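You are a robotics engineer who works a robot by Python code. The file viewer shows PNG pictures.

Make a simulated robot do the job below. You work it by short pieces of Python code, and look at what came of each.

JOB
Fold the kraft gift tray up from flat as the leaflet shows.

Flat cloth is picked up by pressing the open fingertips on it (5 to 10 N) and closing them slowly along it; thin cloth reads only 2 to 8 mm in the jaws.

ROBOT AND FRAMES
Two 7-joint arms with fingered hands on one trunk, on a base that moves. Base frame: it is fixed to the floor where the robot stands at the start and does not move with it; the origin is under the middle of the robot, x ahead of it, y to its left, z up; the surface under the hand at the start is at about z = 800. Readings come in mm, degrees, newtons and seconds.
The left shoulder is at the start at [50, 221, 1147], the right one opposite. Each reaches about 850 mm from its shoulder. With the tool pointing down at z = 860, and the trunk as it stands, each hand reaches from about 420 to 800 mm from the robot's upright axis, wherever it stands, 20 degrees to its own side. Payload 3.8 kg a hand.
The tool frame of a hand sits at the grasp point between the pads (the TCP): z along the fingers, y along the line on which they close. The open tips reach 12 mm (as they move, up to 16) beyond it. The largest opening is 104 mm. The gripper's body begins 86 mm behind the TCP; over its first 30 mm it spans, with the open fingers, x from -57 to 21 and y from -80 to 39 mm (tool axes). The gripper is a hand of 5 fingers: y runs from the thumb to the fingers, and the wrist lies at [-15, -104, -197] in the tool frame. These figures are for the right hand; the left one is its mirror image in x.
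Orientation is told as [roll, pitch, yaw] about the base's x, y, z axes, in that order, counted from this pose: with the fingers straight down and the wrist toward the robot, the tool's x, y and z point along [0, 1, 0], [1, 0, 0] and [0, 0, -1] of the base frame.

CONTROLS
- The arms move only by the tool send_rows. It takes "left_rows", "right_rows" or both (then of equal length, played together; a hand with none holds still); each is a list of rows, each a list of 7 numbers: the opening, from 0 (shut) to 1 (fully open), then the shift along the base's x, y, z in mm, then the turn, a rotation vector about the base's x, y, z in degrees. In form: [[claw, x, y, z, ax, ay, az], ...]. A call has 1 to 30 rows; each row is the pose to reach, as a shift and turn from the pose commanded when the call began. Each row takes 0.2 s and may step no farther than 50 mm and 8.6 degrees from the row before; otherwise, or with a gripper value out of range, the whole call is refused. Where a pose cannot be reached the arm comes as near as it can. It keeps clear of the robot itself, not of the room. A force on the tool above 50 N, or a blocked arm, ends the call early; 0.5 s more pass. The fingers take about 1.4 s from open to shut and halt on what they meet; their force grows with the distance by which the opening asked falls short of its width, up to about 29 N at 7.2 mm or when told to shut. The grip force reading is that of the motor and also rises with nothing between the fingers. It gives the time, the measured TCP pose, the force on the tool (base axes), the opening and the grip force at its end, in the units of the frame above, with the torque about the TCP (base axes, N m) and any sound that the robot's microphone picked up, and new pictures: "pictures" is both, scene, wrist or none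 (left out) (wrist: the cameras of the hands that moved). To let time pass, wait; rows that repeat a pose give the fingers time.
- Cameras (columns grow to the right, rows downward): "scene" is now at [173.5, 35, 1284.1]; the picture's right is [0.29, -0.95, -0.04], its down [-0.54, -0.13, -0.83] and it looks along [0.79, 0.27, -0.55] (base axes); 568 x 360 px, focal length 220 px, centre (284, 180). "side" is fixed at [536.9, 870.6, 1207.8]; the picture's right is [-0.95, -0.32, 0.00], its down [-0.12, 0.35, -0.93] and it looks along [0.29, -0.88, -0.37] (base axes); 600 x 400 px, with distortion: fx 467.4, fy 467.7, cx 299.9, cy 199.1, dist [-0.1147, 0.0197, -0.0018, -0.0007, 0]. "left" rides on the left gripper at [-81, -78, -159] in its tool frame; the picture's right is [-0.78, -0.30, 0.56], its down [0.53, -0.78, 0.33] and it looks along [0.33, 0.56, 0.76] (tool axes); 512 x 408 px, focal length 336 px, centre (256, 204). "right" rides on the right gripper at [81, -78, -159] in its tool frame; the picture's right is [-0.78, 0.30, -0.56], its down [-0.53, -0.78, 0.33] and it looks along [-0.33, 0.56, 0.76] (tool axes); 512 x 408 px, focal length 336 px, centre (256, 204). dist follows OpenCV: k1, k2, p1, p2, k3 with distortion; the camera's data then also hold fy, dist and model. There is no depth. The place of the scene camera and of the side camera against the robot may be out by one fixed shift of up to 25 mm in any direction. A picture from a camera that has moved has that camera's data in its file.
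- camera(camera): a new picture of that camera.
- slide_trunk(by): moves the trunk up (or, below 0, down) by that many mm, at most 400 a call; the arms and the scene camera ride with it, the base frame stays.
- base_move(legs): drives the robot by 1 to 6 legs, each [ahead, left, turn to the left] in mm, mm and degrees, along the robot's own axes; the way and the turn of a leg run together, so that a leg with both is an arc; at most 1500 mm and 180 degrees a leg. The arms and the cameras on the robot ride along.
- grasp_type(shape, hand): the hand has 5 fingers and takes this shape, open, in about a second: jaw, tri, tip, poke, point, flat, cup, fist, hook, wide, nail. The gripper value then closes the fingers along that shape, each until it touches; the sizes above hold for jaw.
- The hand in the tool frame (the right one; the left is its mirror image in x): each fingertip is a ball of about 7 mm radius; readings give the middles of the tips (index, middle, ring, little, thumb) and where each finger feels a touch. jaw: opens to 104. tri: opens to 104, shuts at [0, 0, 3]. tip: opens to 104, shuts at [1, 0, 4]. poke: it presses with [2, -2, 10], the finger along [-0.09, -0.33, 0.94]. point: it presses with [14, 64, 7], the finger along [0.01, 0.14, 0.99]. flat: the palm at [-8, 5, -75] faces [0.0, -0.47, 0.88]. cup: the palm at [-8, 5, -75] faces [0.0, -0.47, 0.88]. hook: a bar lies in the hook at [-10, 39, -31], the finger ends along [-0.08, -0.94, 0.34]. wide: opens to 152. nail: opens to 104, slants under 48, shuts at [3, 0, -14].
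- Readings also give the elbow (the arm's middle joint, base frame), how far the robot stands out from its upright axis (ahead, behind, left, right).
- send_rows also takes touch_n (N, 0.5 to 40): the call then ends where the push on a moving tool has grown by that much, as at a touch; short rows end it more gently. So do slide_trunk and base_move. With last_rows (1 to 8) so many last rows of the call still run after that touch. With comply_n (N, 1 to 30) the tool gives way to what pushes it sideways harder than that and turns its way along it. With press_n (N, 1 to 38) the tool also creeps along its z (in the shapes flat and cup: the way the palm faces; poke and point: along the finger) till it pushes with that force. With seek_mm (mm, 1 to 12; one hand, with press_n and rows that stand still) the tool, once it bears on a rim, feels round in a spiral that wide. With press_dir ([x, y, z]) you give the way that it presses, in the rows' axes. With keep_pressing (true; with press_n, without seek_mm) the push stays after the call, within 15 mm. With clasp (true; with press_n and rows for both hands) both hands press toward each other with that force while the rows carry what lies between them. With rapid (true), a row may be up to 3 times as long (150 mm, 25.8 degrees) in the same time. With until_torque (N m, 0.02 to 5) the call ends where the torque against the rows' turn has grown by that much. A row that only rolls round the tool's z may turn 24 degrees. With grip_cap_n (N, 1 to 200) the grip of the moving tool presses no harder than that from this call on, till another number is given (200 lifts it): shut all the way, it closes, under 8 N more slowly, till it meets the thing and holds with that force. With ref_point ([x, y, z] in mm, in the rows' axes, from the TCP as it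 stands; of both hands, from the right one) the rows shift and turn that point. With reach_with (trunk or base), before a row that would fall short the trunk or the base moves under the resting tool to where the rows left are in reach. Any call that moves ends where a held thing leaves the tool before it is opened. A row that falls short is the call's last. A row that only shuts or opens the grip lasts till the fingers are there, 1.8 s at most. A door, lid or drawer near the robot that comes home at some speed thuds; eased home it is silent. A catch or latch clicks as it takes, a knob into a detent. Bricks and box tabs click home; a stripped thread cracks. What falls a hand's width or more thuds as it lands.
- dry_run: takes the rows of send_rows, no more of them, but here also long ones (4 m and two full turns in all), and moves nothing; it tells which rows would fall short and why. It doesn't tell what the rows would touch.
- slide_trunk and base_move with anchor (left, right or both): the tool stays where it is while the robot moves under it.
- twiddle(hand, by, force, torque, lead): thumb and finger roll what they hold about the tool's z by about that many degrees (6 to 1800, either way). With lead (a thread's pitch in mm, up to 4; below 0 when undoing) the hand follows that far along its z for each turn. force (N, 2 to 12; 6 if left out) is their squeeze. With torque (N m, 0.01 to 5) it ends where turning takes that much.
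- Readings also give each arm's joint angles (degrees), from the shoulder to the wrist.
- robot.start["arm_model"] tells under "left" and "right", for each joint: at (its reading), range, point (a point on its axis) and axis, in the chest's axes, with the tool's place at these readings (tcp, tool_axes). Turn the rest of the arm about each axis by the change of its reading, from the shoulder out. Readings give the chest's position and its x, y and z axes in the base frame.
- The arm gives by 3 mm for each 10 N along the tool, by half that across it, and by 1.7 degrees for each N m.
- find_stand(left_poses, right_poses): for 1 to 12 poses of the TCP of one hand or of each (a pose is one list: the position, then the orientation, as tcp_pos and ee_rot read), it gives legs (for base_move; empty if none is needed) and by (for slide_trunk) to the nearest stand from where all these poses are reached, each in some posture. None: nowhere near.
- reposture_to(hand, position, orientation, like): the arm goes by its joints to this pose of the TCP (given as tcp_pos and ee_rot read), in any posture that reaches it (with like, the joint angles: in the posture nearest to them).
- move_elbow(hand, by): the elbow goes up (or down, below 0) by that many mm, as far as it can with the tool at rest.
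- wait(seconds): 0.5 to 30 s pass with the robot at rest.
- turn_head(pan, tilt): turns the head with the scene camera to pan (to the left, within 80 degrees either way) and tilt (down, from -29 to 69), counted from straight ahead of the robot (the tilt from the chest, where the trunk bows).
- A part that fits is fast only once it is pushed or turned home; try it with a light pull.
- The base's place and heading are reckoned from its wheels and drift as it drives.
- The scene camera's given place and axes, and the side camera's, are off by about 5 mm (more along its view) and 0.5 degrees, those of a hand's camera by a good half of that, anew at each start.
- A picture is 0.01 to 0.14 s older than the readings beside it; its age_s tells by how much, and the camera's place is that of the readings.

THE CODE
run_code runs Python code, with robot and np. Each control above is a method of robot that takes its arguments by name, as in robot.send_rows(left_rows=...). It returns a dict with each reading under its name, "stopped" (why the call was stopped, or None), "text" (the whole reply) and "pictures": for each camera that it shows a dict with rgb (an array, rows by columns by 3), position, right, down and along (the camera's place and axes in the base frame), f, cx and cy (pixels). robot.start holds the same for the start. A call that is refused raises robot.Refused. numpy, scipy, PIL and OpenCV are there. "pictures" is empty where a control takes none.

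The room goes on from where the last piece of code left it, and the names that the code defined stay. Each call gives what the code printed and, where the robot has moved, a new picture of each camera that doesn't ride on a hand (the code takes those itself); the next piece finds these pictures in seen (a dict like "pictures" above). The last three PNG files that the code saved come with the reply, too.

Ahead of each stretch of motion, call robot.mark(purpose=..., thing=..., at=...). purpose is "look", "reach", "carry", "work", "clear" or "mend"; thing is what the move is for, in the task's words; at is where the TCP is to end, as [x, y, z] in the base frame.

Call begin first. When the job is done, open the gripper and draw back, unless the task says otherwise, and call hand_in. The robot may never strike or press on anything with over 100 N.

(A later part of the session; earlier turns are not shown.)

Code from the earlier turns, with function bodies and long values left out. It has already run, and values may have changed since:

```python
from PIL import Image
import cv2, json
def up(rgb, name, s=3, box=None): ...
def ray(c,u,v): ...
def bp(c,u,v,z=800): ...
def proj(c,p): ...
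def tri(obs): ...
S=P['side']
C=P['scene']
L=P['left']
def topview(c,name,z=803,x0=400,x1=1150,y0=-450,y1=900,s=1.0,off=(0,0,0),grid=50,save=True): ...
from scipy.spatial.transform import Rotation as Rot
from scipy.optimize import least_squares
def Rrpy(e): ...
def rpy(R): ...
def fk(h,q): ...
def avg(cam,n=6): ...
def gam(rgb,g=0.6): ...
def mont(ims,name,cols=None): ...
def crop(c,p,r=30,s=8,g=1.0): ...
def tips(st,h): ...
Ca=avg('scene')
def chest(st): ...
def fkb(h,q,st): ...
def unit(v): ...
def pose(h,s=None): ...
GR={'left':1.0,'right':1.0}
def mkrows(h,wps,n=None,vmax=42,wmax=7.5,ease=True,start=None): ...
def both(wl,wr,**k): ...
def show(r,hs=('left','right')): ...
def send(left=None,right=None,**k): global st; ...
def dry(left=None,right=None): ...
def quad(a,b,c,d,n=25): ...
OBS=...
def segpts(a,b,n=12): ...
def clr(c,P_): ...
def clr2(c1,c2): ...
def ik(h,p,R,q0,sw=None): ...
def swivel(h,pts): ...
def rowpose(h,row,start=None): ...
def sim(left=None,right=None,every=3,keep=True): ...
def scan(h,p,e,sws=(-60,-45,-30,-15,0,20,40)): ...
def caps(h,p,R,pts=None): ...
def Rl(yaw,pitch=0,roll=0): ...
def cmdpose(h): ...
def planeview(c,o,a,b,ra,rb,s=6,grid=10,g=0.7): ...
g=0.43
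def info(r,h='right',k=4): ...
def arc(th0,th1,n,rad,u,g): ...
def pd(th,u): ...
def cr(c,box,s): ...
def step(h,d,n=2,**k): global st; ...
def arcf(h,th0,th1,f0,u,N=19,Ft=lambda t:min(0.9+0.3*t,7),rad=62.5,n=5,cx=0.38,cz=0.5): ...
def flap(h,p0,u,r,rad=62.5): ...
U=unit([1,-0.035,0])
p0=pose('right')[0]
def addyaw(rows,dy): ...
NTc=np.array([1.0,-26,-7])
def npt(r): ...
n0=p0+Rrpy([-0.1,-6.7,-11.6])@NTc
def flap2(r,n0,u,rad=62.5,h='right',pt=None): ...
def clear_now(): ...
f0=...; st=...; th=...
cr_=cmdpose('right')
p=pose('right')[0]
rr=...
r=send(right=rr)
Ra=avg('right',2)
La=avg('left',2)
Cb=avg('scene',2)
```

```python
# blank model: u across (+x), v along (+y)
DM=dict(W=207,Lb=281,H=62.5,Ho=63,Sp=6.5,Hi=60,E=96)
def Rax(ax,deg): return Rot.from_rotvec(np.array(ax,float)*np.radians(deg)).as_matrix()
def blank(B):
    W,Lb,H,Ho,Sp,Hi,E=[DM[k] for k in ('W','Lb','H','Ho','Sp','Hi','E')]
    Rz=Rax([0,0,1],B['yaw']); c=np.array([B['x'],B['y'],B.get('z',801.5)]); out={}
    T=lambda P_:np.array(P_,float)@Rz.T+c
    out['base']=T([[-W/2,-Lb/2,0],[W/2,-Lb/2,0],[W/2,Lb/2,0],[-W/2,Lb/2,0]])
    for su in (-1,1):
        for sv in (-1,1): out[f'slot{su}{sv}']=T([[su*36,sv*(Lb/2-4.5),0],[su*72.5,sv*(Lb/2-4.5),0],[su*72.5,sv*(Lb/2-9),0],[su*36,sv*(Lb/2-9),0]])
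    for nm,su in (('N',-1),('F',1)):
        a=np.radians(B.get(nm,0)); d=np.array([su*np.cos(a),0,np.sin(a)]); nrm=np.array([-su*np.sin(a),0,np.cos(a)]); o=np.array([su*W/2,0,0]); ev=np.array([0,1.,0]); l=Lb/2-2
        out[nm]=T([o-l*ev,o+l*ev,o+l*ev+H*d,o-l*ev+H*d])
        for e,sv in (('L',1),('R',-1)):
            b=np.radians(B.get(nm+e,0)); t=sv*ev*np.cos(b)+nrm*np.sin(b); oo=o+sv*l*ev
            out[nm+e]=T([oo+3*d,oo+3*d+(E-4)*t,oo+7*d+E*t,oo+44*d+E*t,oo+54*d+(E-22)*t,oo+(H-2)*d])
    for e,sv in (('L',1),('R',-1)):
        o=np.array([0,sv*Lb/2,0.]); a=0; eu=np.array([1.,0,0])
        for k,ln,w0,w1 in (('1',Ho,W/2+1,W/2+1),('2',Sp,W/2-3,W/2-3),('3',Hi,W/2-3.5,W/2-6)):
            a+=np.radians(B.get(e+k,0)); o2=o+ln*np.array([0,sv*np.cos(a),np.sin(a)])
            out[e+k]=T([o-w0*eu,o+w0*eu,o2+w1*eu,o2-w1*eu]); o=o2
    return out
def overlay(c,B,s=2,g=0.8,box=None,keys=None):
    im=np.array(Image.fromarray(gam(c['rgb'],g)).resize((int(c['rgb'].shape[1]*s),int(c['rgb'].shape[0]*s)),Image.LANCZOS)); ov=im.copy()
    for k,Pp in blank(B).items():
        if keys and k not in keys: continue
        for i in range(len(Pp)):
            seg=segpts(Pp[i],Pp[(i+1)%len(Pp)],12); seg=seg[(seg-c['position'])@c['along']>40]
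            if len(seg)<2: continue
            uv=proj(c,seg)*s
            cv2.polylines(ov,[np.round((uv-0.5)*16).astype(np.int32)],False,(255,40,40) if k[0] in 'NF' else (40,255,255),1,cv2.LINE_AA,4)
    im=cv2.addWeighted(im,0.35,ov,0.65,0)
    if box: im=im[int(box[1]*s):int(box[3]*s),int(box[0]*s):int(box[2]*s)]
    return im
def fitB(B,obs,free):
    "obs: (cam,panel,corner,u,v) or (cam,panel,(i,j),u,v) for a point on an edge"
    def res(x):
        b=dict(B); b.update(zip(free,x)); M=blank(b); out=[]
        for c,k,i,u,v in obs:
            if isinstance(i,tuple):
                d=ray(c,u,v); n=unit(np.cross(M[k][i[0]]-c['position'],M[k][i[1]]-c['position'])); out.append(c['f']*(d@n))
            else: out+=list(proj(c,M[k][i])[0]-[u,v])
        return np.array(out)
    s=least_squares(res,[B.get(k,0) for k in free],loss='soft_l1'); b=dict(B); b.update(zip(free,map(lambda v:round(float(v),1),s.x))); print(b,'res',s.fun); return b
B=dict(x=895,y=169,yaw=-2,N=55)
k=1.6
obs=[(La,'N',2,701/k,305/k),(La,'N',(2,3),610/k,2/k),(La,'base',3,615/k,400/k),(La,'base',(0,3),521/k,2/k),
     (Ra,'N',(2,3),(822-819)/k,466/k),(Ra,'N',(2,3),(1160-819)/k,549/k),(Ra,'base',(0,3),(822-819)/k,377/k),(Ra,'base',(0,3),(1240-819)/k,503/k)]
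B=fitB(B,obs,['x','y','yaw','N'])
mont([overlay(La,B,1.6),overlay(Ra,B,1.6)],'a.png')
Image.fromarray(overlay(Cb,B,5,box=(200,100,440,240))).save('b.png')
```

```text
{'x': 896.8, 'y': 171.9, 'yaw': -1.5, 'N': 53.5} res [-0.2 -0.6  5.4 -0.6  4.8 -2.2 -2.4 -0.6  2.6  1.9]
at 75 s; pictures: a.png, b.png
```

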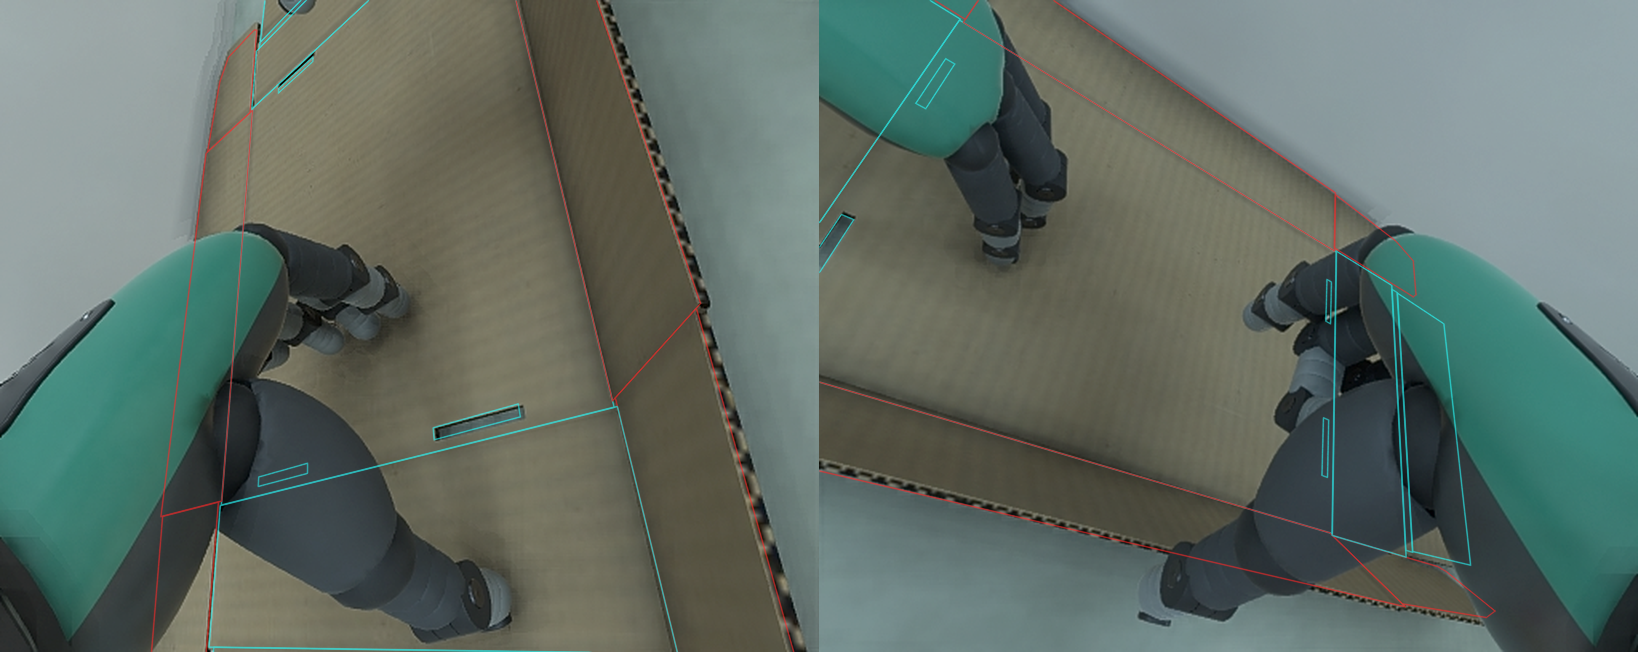

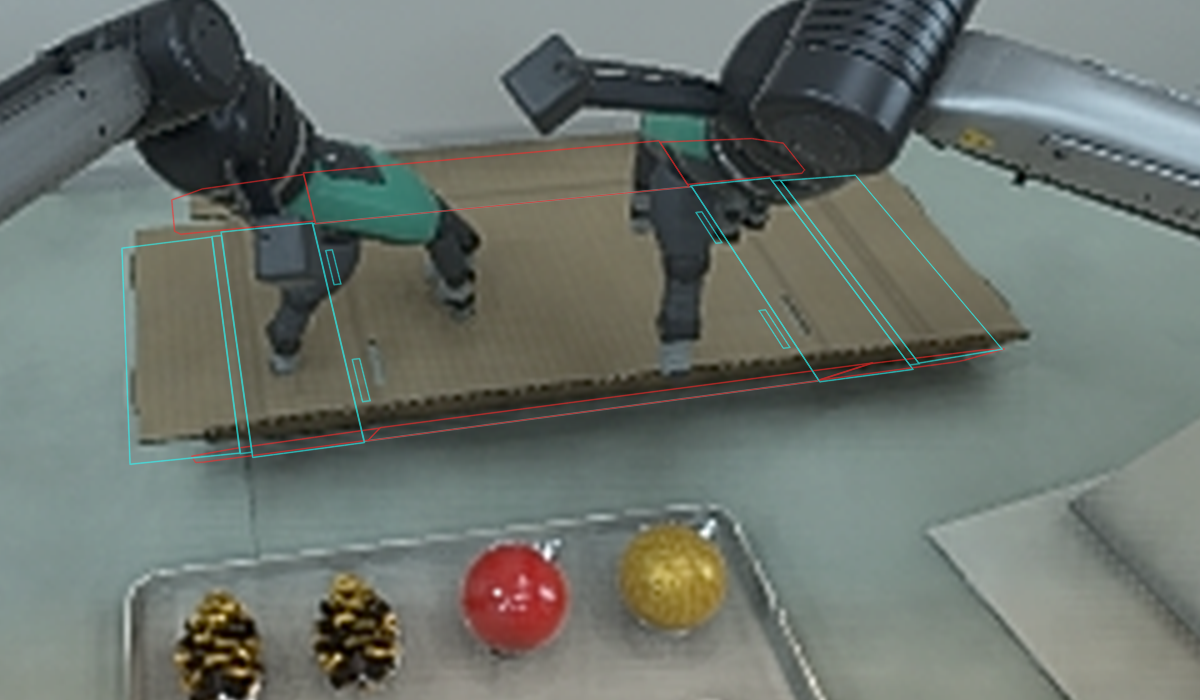

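```python
print('tree1 tip',tri([(Ca,431/2.5,545/2.5),(C,803/4,90+375/4)]),'tree2',tri([(Ca,347/2.5,555/2.5),(C,742/4,90+363/4)]))
print('tree1 tip L0',tri([(L,517/2.5,560/2.5),(C,803/4,90+375/4)]),bp(L,517/2.5,560/2.5,803))
print('tray rim',[tri([(S,a/2,b/2),(L,c/2.5,d/2.5)]) for a,b,c,d in [(537,697,660,495),(682,494,1098,226)]])
print('red',tri([(S,690/2,557/2),(L,920/2.5,397/2.5)]),'corner ref',tri([(S,60+757/4,170+466/4),(L,792/2.5,287/2.5)]))
# destination check
Bd=dict(B,x=824,y=298,yaw=-2.8,N=85)
for k_,v in blank(Bd).items():
    if k_ in('base','L3','R3','F','NL'): print(k_,v[:,:2].round().tolist())
scan('right',(795,150,838),(0,0,-2)); scan('right',(720,278,840),(0,0,-3)); scan('right',(800,260,820),(0,0,-3))
print(clr2(caps('left',np.array([812,390,815.]),Rrpy([0,0,-88])),caps('right',np.array([720,278,840.]),Rrpy([0,0,-3]))))
print(clr2(caps('left',np.array([812,390,815.]),Rrpy([0,0,-88])),caps('right',np.array([800,255,820.]),Rrpy([0,0,-3]))))
```

```text
tree1 tip (array([743.6, 570.5, 811.1]), [0.9, 0.9]) tree2 (array([748.5, 645.4, 810.3]), [0.7, 0.7])
tree1 tip L0 (array([739.7, 570.6, 812.7]), [3.4, 3.4]) [744.6 579.3 803. ]
tray rim [(array([713.7, 446.4, 821.4]), [6.8, 6.8]), (array([693.3, 158.5, 823.6]), [6.3, 6.3])]
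red (array([657.4, 279.3, 836.5]), [6.6, 6.6]) corner ref (array([802.7, 307. , 809.2]), [6.9, 6.9])
base [[714.0, 163.0], [921.0, 153.0], [934.0, 433.0], [727.0, 443.0]]
NL [[727.0, 441.0], [732.0, 533.0], [731.0, 537.0], [728.0, 537.0], [726.0, 516.0], [722.0, 442.0]]
F [[921.0, 155.0], [934.0, 431.0], [997.0, 428.0], [983.0, 152.0]]
L3 [[734.0, 513.0], [934.0, 503.0], [935.0, 563.0], [740.0, 572.0]]
R3 [[714.0, 93.0], [914.0, 83.0], [908.0, 24.0], [713.0, 33.0]]
right (795, 150, 838) (0, 0, -2) -60:37 -45:19 -30:10 -15:11 0:10 20:15 40:27 [  55.   59.  -55.  102. -136.   62. -135.]
right (720, 278, 840) (0, 0, -3) -60:61 -45:58 -30:62 -15:64 0:68 20:83 40:114 [  62.   52.  -71.  119. -147.   77. -110.]
right (800, 260, 820) (0, 0, -3) -60:47 -45:38 -30:37 -15:36 0:37 20:50 40:83 [  65.   46.  -71.  100. -144.   68. -119.]
(52, 'fing', 'fing')
(55, 'fing', 'fing')
at 75 s; pictures: none, as the robot has not moved
```

```python
robot.mark(purpose="reach",thing="near side wall (grip it to move the blank)",at=[791,163,838])
st=r=robot.grasp_type(shape='jaw',hand='right'); GR['right']=1.0
cr_=cmdpose('right')
Rg=Rrpy([0,0,-1.5])
rr=mkrows('right',[((790,164,858),Rrpy([0,-1,-5]),0.95),((791,163,839),Rg,0.8)],vmax=18,wmax=5,start=cr_)
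rr+=[[gg]+rr[-1][1:] for gg in (0.6,0.4,0.2,0.0)]
r=send(right=rr,grip_cap_n=20); clear_now(); print(r['right_fingertips'])
Ra=avg('right',2);La=avg('left',2)
mont([La['rgb'],Ra['rgb']],'a0.png'); up(np.array(Image.open('a0.png')),'a.png',1.6)
```

```text
t 80.8 stopped: None
  left [861.8, 305.0, 813.2] [6.5, -1.1, -75.1] F [-2.6, 2.5, 35.6] T [-0.13, -0.16, -0.05] w 89.9 ff 0.0 elb [543.6, 551.3, 1074.2]
  right [788.7, 165.0, 841.5] [0.1, -0.1, -1.4] F [-1.9, 0.2, 3.1] T [0.01, -0.06, 0.0] w 8.6 ff 20.1 elb [420.4, -39.4, 1059.0]
   > left_mean force: [-2.66, 3.3, 34.93]
   > left_still pressing with: 35
   > left_touch: [-, [6.7, 58.8, 10.7], -, -, [-4.5, -63.1, 8.0]]
   > right_mean force: [-1.82, -0.12, 0.67]
   > right_touch: [[4.9, 2.3, 3.5], [-11.3, 1.3, 2.6], [-27.4, 0.7, 1.8], -, [0.3, -1.9, -1.2]]
   > right joints allow a turn about the tool's z of: [160.0, -20.0]
   > stops so far: 1
  clear (18, 'fore') (203, 'wrist') (70, 'cam', 'cam')
[[4.9, 6.0, 3.3], [-11.2, 6.4, 2.7], [-27.6, 7.0, 0.9], [-42.1, 8.6, -12.3], [1.2, -6.1, -0.3]]
at 81 s; pictures: scene, side, a0.png, a.png
```

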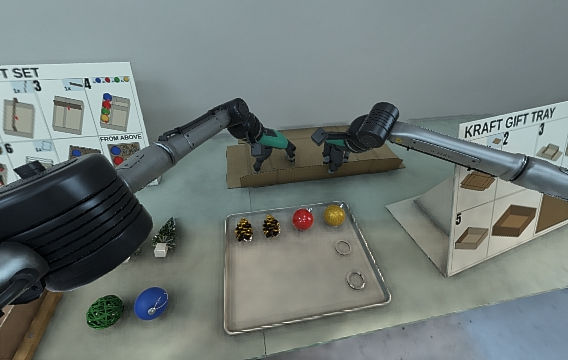

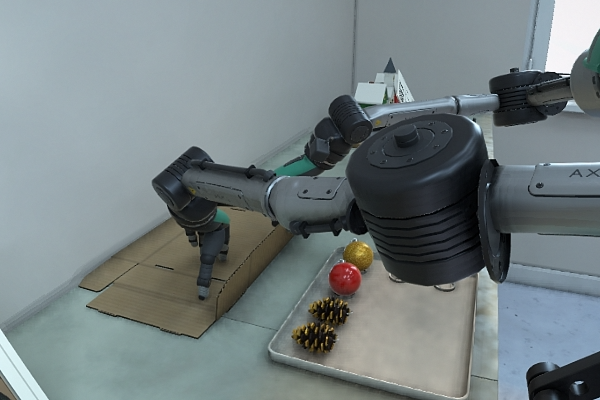

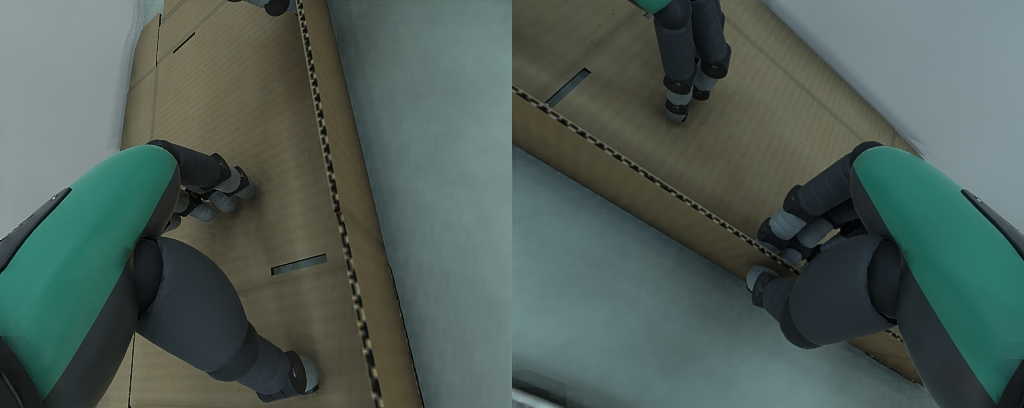

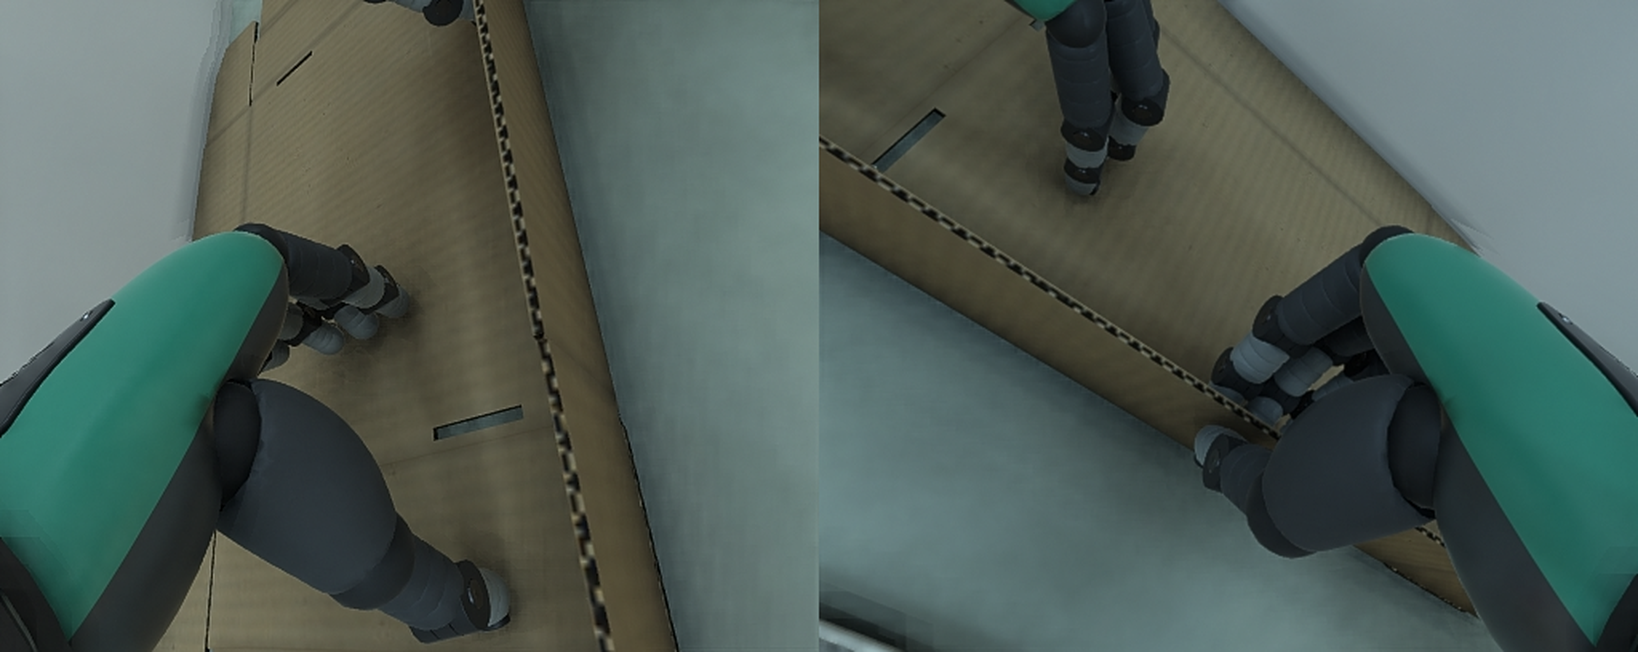

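```python
robot.mark(purpose="carry",thing="kraft gift tray blank",at=[721,279,842])
cl=cmdpose('left');cr_=cmdpose('right'); print(cl[0],cr_[0])
RLh2=Rrpy([0,0,-88]); pr=pose('right')[0]
n1=4;n2=10
l1=mkrows('left',[((861,307,828),None,0.95)],n=n1,start=cl)
l2=mkrows('left',[((850,325,833),Rrpy([4,0,-78]),0.95),((820,379,823),RLh2,0.95)],n=n2,start=(cl[0]+l1[-1][1:4],cl[1]))
l2=[[a[0],*(np.array(a[1:4])+l1[-1][1:4]).round(2),*a[4:]] for a in l2]
s=(1-np.cos(np.pi*np.arange(1,n2+1)/n2))/2
r1=[[0,0,0,2.5*(k+1)/n1,0,0,0] for k in range(n1)]
r2=[[0,-69*k,115*k,2.5+1.5*np.sin(np.pi*k),0,0,-1.3*k] for k in s]
sim(l1+l2,r1+r2); dry(l1+l2,r1+r2)
r=send(l1+l2,r1+r2)
Ra=avg('right',2);La=avg('left',2)
Bd=dict(B,x=828,y=287,yaw=-2.8,N=85)
mont([overlay(La,Bd,1.6),overlay(Ra,Bd,1.6)],'a.png')
```

```text
[861.6 308.7 791.1] [788.2 163.1 838.9]
2  l [861. 304. 845.] e0 q[ 82.  -7. -74.  31.  90. -53. -49.] r [789. 165. 843.] e0 q[  61.   60.  -64.  105. -135.   62. -131.] (18, 'fore') (213, 'wrist') (62, 'cam', 'cam')
5  l [856. 312. 853.] e0 q[ 82.  -5. -74.  34.  90. -56. -49.] r [782. 176. 844.] e0 q[  62.   60.  -64.  107. -136.   63. -128.] (23, 'fore') (209, 'wrist') (62, 'cam', 'cam')
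8  l [840. 338. 855.] e0 q[ 82.   0. -73.  40.  93. -61. -52.] r [754. 222. 846.] e0 q[  64.   58.  -69.  114. -141.   69. -119.] (45, 'fore') (187, 'wrist') (53, 'fing', 'fing')
11  l [825. 366. 849.] e0 q[ 80.   5. -73.  45.  97. -65. -57.] r [726. 269. 844.] e0 q[  68.   55.  -76.  119. -145.   74. -110.] (63, 'fore') (164, 'wrist') (43, 'fing', 'fing')
13  l [820. 375. 845.] e0 q[ 80.   7. -72.  46.  97. -66. -59.] r [720. 280. 844.] e0 q[  69.   53.  -77.  120. -145.   76. -107.] (65, 'fore') (156, 'wrist') (42, 'fing', 'fing')
every row is in reach
left fingertips at the last pose, as now bent (base frame): [[816.0, 323.0, 820.0], [833.0, 323.0, 819.0], [849.0, 323.0, 822.0], [865.0, 326.0, 839.0], [818.0, 436.0, 824.0]]
right fingertips at the last pose, as now bent (base frame): [[726.0, 282.0, 838.0], [727.0, 267.0, 838.0], [726.0, 251.0, 841.0], [724.0, 235.0, 853.0], [714.0, 279.0, 840.0]]
t 85.3 stopped: None
  left [818.6, 379.0, 825.0] [-0.8, 1.2, -87.8] F [-0.9, 0.8, 0.2] T [0.0, 0.03, 0.0] w 100.0 ff 0.1 elb [555.7, 655.9, 1063.8]
  right [723.1, 277.1, 839.2] [0.0, 0.0, -2.7] F [0.9, -1.7, 5.2] T [-0.04, -0.16, 0.0] w 5.0 ff 20.5 elb [441.8, -10.8, 1031.4]
   > right_touch: [[4.5, 3.1, 4.0], [-7.5, 1.4, 7.0], -, -, [0.2, -3.3, -1.2]]
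   > left joints allow a turn about the tool's z of: [10.0, -150.0]
   > right joints allow a turn about the tool's z of: [300.0, -40.0]
   > stops so far: 1
at 85 s; pictures: scene, side, a.png
```

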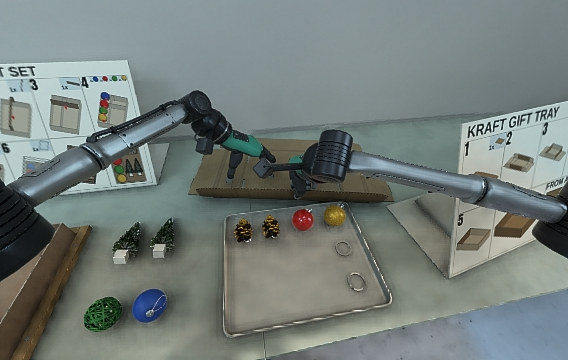

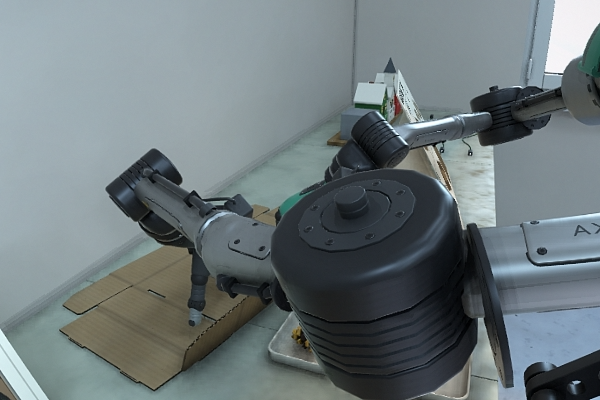

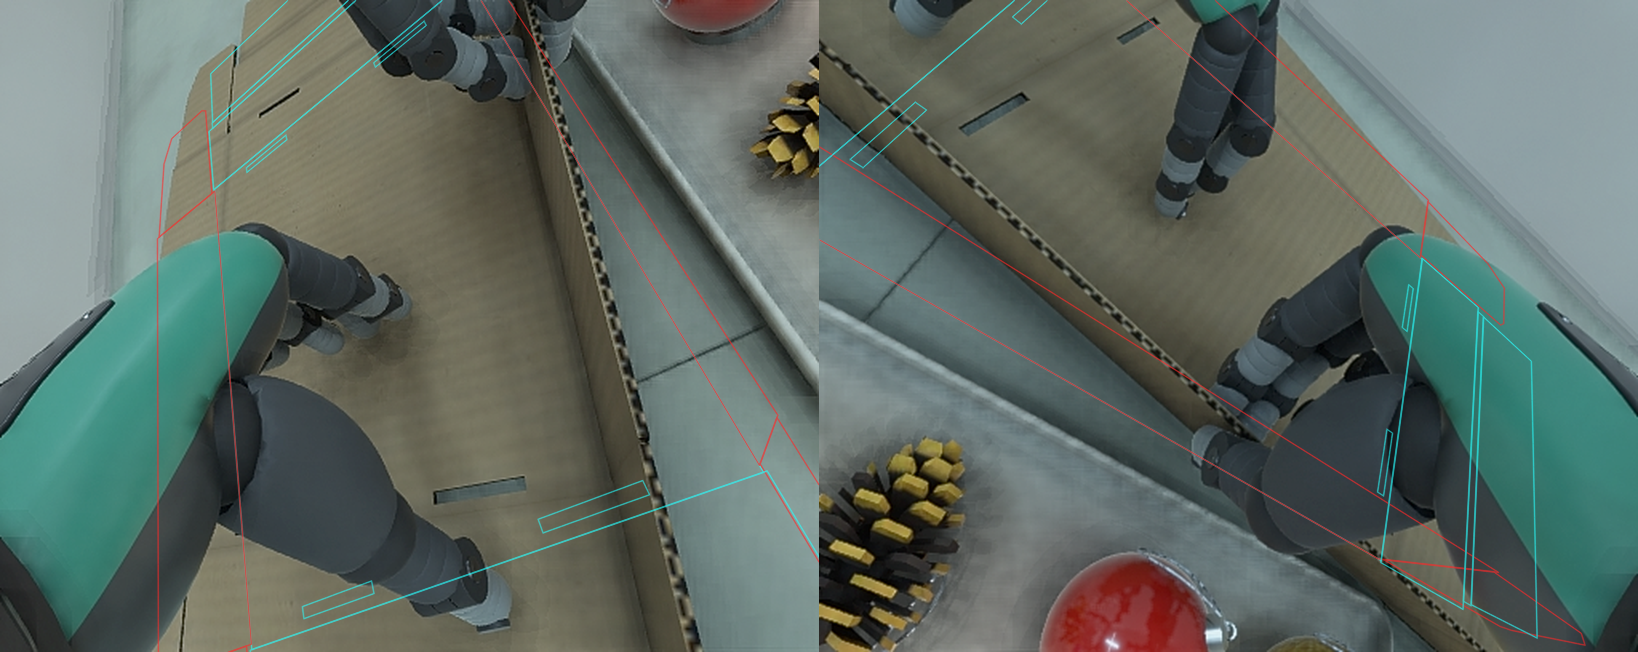

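```python
k=1.6
obs=[(La,'slot-11',0,434/k,504/k),(La,'slot-11',1,526/k,490/k),(La,'slot1-1',0,299/k,89/k),(La,'slot1-1',1,260/k,116/k),(La,'base',1,229/k,133/k),
     (La,'N',2,644/k,438/k),(La,'N',(2,3),531/k,10/k),(Ra,'slot-11',0,(1022-819)/k,93/k),(Ra,'slot-11',1,(959-819)/k,128/k),(Ra,'N',(2,3),(1190-819)/k,380/k)]
B=fitB(Bd,obs,['x','y','yaw','N'])
mont([overlay(La,B,1.6),overlay(Ra,B,1.6)],'a.png')
Cb=avg('scene',3)
mont([topview(Ca,'',z=812,x0=440,x1=1080,y0=-50,y1=660,s=1.15,save=False),topview(Cb,'',z=812,x0=440,x1=1080,y0=-50,y1=660,s=1.15,save=False)],'b.png')
for k_,v in blank(B).items():
    if k_ in('base','L3','R3','F','NR'): print(k_,v[:,:2].round().tolist())
```

```text
{'x': 836.6, 'y': 259.4, 'yaw': -13.9, 'N': 71.2} res [-0.  -0.7 -1.3 -1.4 -0.3  0.1 -0.5 -0.3 -0.  -0.9 -0.1  0.   1.7 -2.5 -1.  -2.2 -0.3 -1.8]
base [[702.0, 148.0], [903.0, 98.0], [971.0, 371.0], [770.0, 421.0]]
NR [[702.0, 150.0], [680.0, 61.0], [678.0, 57.0], [666.0, 60.0], [668.0, 82.0], [684.0, 155.0]]
F [[904.0, 100.0], [970.0, 369.0], [1031.0, 354.0], [964.0, 85.0]]
L3 [[790.0, 487.0], [984.0, 439.0], [996.0, 498.0], [807.0, 545.0]]
R3 [[689.0, 80.0], [883.0, 32.0], [866.0, -26.0], [677.0, 21.0]]
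at 85 s; pictures: a.png, b.png
```

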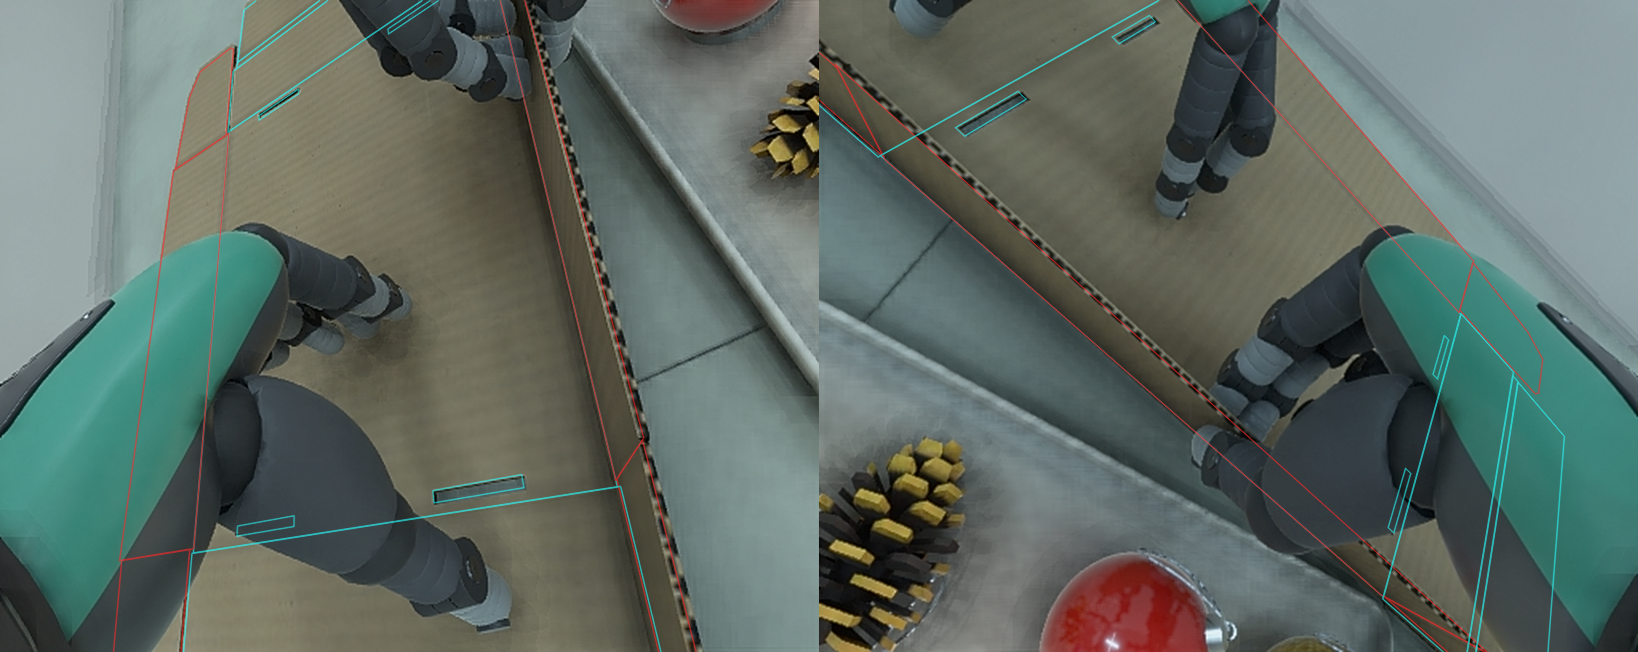

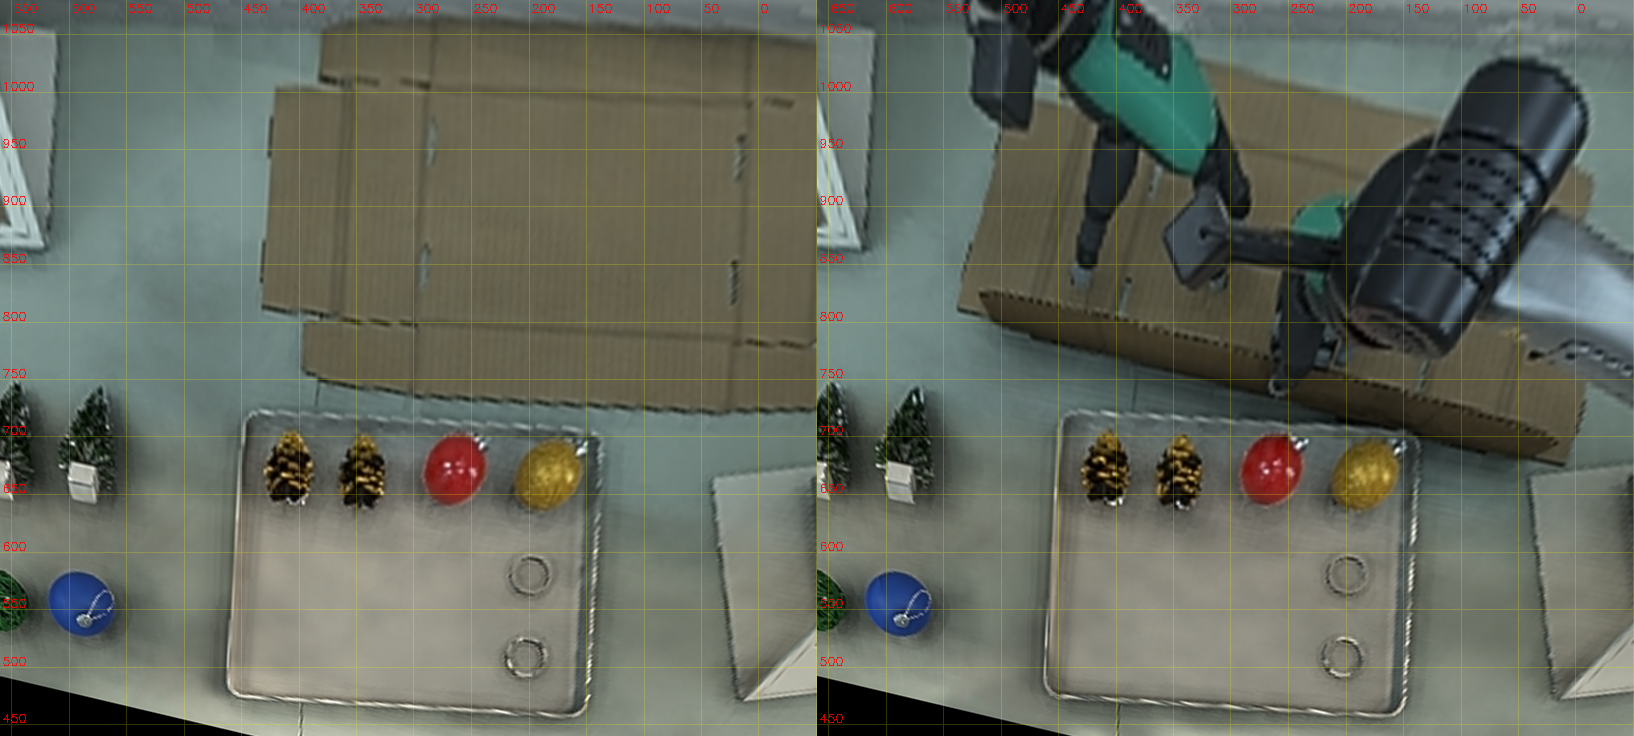

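```python
robot.mark(purpose="mend",thing="turn the tray blank parallel to the bench",at=[716,283,842])
rows=[[0,0,0,1.5,0,0,0],[0,0,0,3,0,0,1],[0,-1,1,3.5,0,0,3.5],[0,-3,3,3.5,0,0,6.5],[0,-5,5,3.5,0,0,9],[0,-6,6,3.5,0,0,10.5],[0,-6,6,3.5,0,0,10.5]]
r=send(right=rows); clear_now()
Ra=avg('right',2);La=avg('left',2)
Bd=dict(B,x=830,y=287,yaw=-3)
mont([overlay(La,Bd,1.6),overlay(Ra,Bd,1.6)],'a.png')
```

```text
t 87.2 stopped: None
  left [818.8, 379.4, 824.6] [-0.9, 1.2, -87.8] F [-0.7, 0.0, 0.4] T [-0.05, -0.02, -0.02] w 100.0 ff 0.0 elb [555.7, 655.9, 1063.8]
  right [718.0, 282.3, 842.4] [0.1, 0.5, 7.5] F [0.5, -0.2, 0.4] T [0.03, -0.09, -0.06] w 4.2 ff 19.9 elb [436.2, -23.2, 1039.8]
   > right_touch: [[1.8, 3.0, 3.9], [-7.9, 1.4, 5.3], [-27.1, -4.4, 1.0], -, [-1.3, -1.6, 0.3]]
   > right joints allow a turn about the tool's z of: [310.0, -30.0]
   > stops so far: 1
  clear (61, 'fore') (149, 'wrist') (38, 'fing', 'fing')
at 87 s; pictures: scene, side, a.png
```

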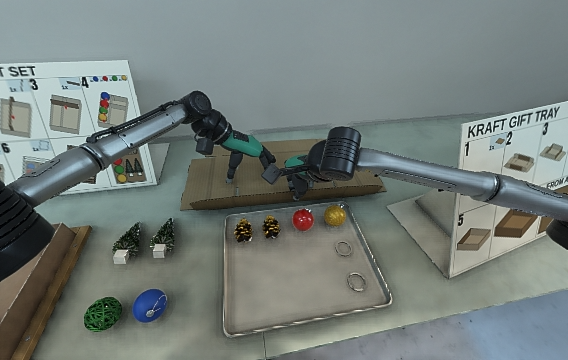

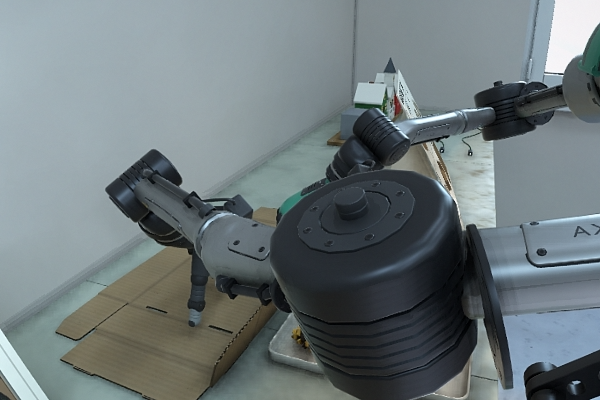

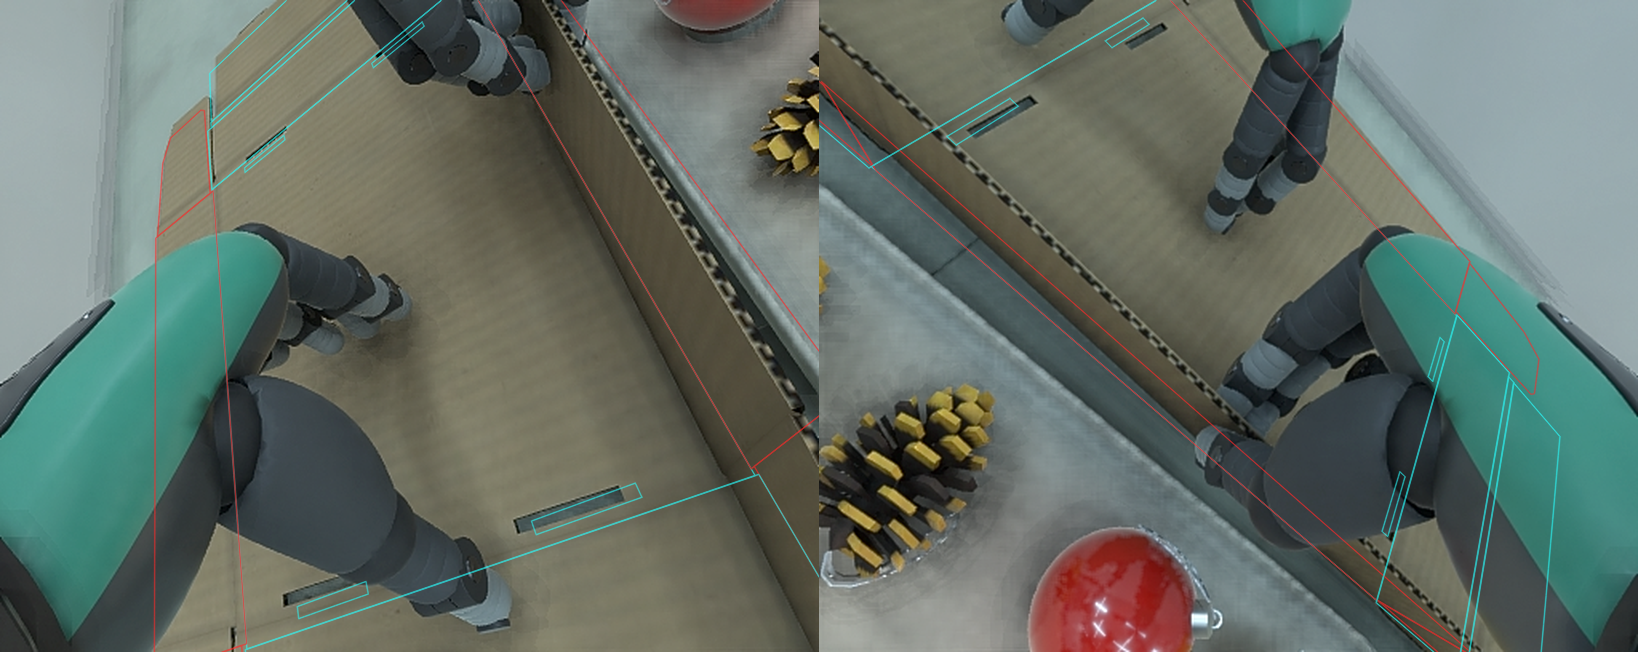

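```python
obs=[(La,'slot-11',0,518/k,532/k),(La,'slot-11',1,624/k,499/k),(La,'slot1-1',0,287/k,127/k),(La,'slot1-1',1,246/k,159/k),(La,'base',1,214/k,181/k),(La,'slot11',1,286/k,606/k),
     (La,'N',2,797/k,411/k),(La,'N',(2,3),548/k,10/k),(Ra,'slot-11',0,(1032-819)/k,96/k),(Ra,'slot-11',1,(968-819)/k,132/k),(Ra,'N',(2,3),(1190-819)/k,368/k)]
B=fitB(Bd,obs,['x','y','yaw','N'])
robot.mark(purpose="carry",thing="kraft gift tray blank",at=[710,285,842])
cl=cmdpose('left')
lr=mkrows('left',[((817,378,818),Rrpy([0,0.5,-88]),0.95)],n=3,start=cl)
rr=[[0,-8*k_,2*k_,0,0,0,1.5*k_] for k_ in (0.3,0.75,1)]
r=send(lr,rr)
robot.mark(purpose="work",thing="hold the floor of the tray blank down",at=[817,378,813])
r=send(left=[[0.95,0,0,-2,0,0,0]]+[[0.95,0,0,-4,0,0,0]]*4,press_n=20,press_dir=[0,0,-1],keep_pressing=True)
Ra=avg('right',2);La=avg('left',2)
Bd=dict(B,x=B['x']-8,y=B['y']+5,yaw=B['yaw']+1.5)
mont([overlay(La,Bd,1.6),overlay(Ra,Bd,1.6)],'a.png')
```

```text
{'x': 831.6, 'y': 283.2, 'yaw': -4.8, 'N': 74.1} res [-0.4  0.1 -1.9  0.  -0.7  0.8  0.2  0.4  0.6 -0.7  0.2  0.2 -0.6 -0.   0.1 -4.9  0.9 -4.1  0.4 -6.9]
t 89.2 stopped: None
  left [817.3, 377.2, 817.8] [0.3, 0.6, -87.9] F [-0.2, -1.3, -0.8] T [0.03, 0.01, -0.02] w 100.0 ff 0.1 elb [556.9, 660.9, 1056.8]
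  right [707.3, 287.1, 844.6] [0.1, 0.2, 8.9] F [0.7, 0.6, 0.7] T [0.05, -0.11, -0.03] w 3.4 ff 19.4 elb [432.6, -27.5, 1037.9]
   > right_touch: [[3.8, 1.9, 4.1], [-9.5, 1.0, 6.5], [-27.3, -1.2, 2.4], -, [-1.7, -3.0, -0.6]]
   > left joints allow a turn about the tool's z of: [10.0, -150.0]
   > right joints allow a turn about the tool's z of: [310.0, -30.0]
   > stops so far: 1
t 90.7 stopped: None
  left [816.5, 376.8, 813.5] [0.7, -1.4, -88.2] F [-0.8, 3.0, 18.9] T [-0.82, -0.1, -0.09] w 97.9 ff 0.1 elb [552.0, 660.1, 1050.6]
  right [705.8, 286.4, 842.6] [0.0, 0.3, 8.9] F [2.8, -2.5, -7.9] T [0.05, -0.12, -0.02] w 4.0 ff 19.5 elb [433.2, -25.5, 1038.6]
   > left_mean force: [-2.28, 3.17, 17.31]
   > left_still pressing with: 20
   > left_touch: [-, [7.3, 57.9, 10.9], -, -, [-0.2, -57.7, 8.3]]
   > right_mean force: [2.72, -1.57, -7.45]
   > right_touch: [[3.3, 2.6, 4.2], [-10.1, 1.6, 5.8], [-27.2, -1.9, 2.4], -, [-2.3, -3.1, -0.5]]
   > left joints allow a turn about the tool's z of: [10.0, -150.0]
   > stops so far: 1
at 91 s; pictures: scene, side, a.png
```

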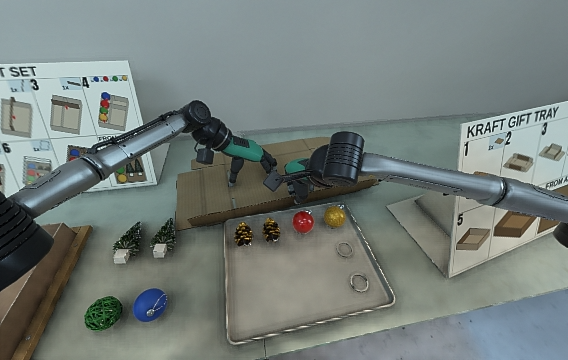

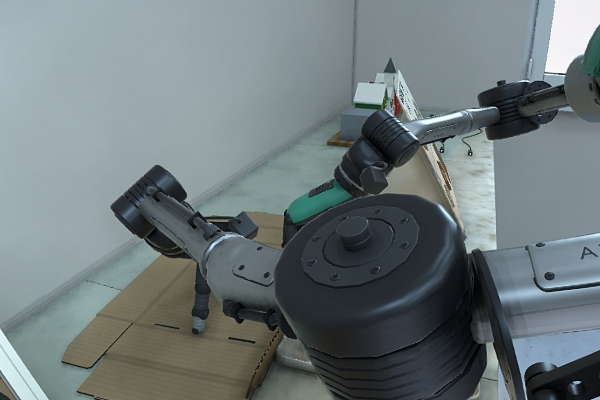

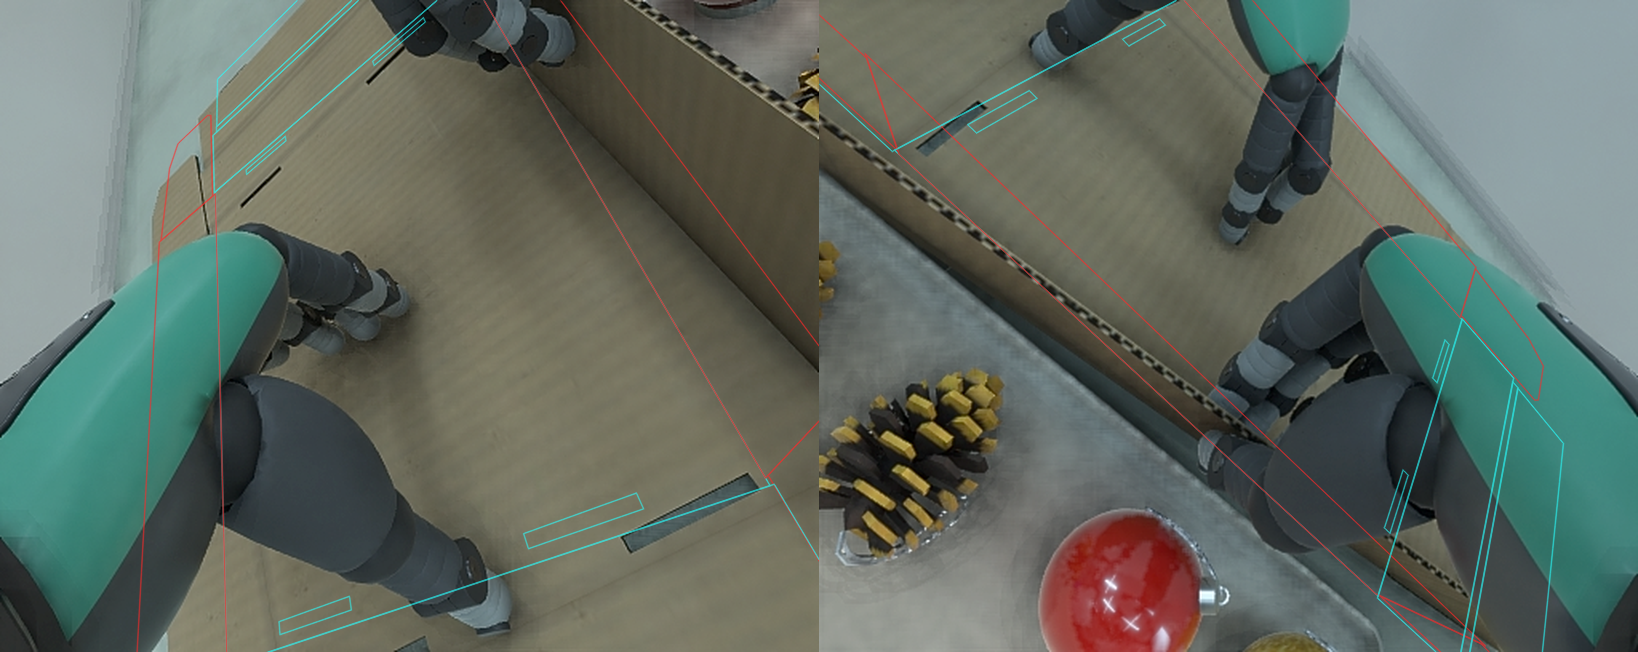

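```python
obs=[(La,'slot-11',0,630/k,552/k),(La,'slot-11',1,759/k,488/k),(La,'slot1-1',0,280/k,168/k),(La,'slot1-1',1,241/k,205/k),(La,'slot-1-1',0,367/k,82/k),
     (La,'N',(2,3),640/k,8/k),(La,'N',(2,3),815/k,128/k),(La,'base',(0,3),816/k,367/k),(Ra,'slot-11',0,(980-819)/k,100/k),(Ra,'slot-11',1,(916-819)/k,148/k)]
B=fitB(Bd,obs,['x','y','yaw','N'])
mont([overlay(La,B,1.6),overlay(Ra,B,1.6)],'a.png')
Cb=avg('scene',3)
mont([topview(Ca,'',z=812,x0=440,x1=1080,y0=-30,y1=700,s=1.15,save=False),topview(Cb,'',z=812,x0=440,x1=1080,y0=-30,y1=700,s=1.15,save=False)],'b.png')
for k_,v in blank(B).items():
    if k_ in('base','L3','R3','F','NL'): print(k_,v[:,:2].round().tolist())
```

```text
{'x': 814.4, 'y': 303.9, 'yaw': 4.5, 'N': 75.0} res [-0.5 -0.4 -1.8  0.1 -0.6 -1.4 -0.6 -0.6 -1.5  0.2 -0.2  0.2  2.7 -9.  -0.4 -8.4 -0.4]
base [[722.0, 156.0], [929.0, 172.0], [907.0, 452.0], [700.0, 436.0]]
NL [[700.0, 434.0], [692.0, 526.0], [691.0, 529.0], [681.0, 529.0], [681.0, 507.0], [685.0, 433.0]]
F [[928.0, 174.0], [907.0, 450.0], [969.0, 455.0], [991.0, 179.0]]
L3 [[698.0, 505.0], [898.0, 521.0], [890.0, 581.0], [696.0, 565.0]]
R3 [[731.0, 87.0], [931.0, 102.0], [933.0, 42.0], [738.0, 27.0]]
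at 91 s; pictures: a.png, b.png
```

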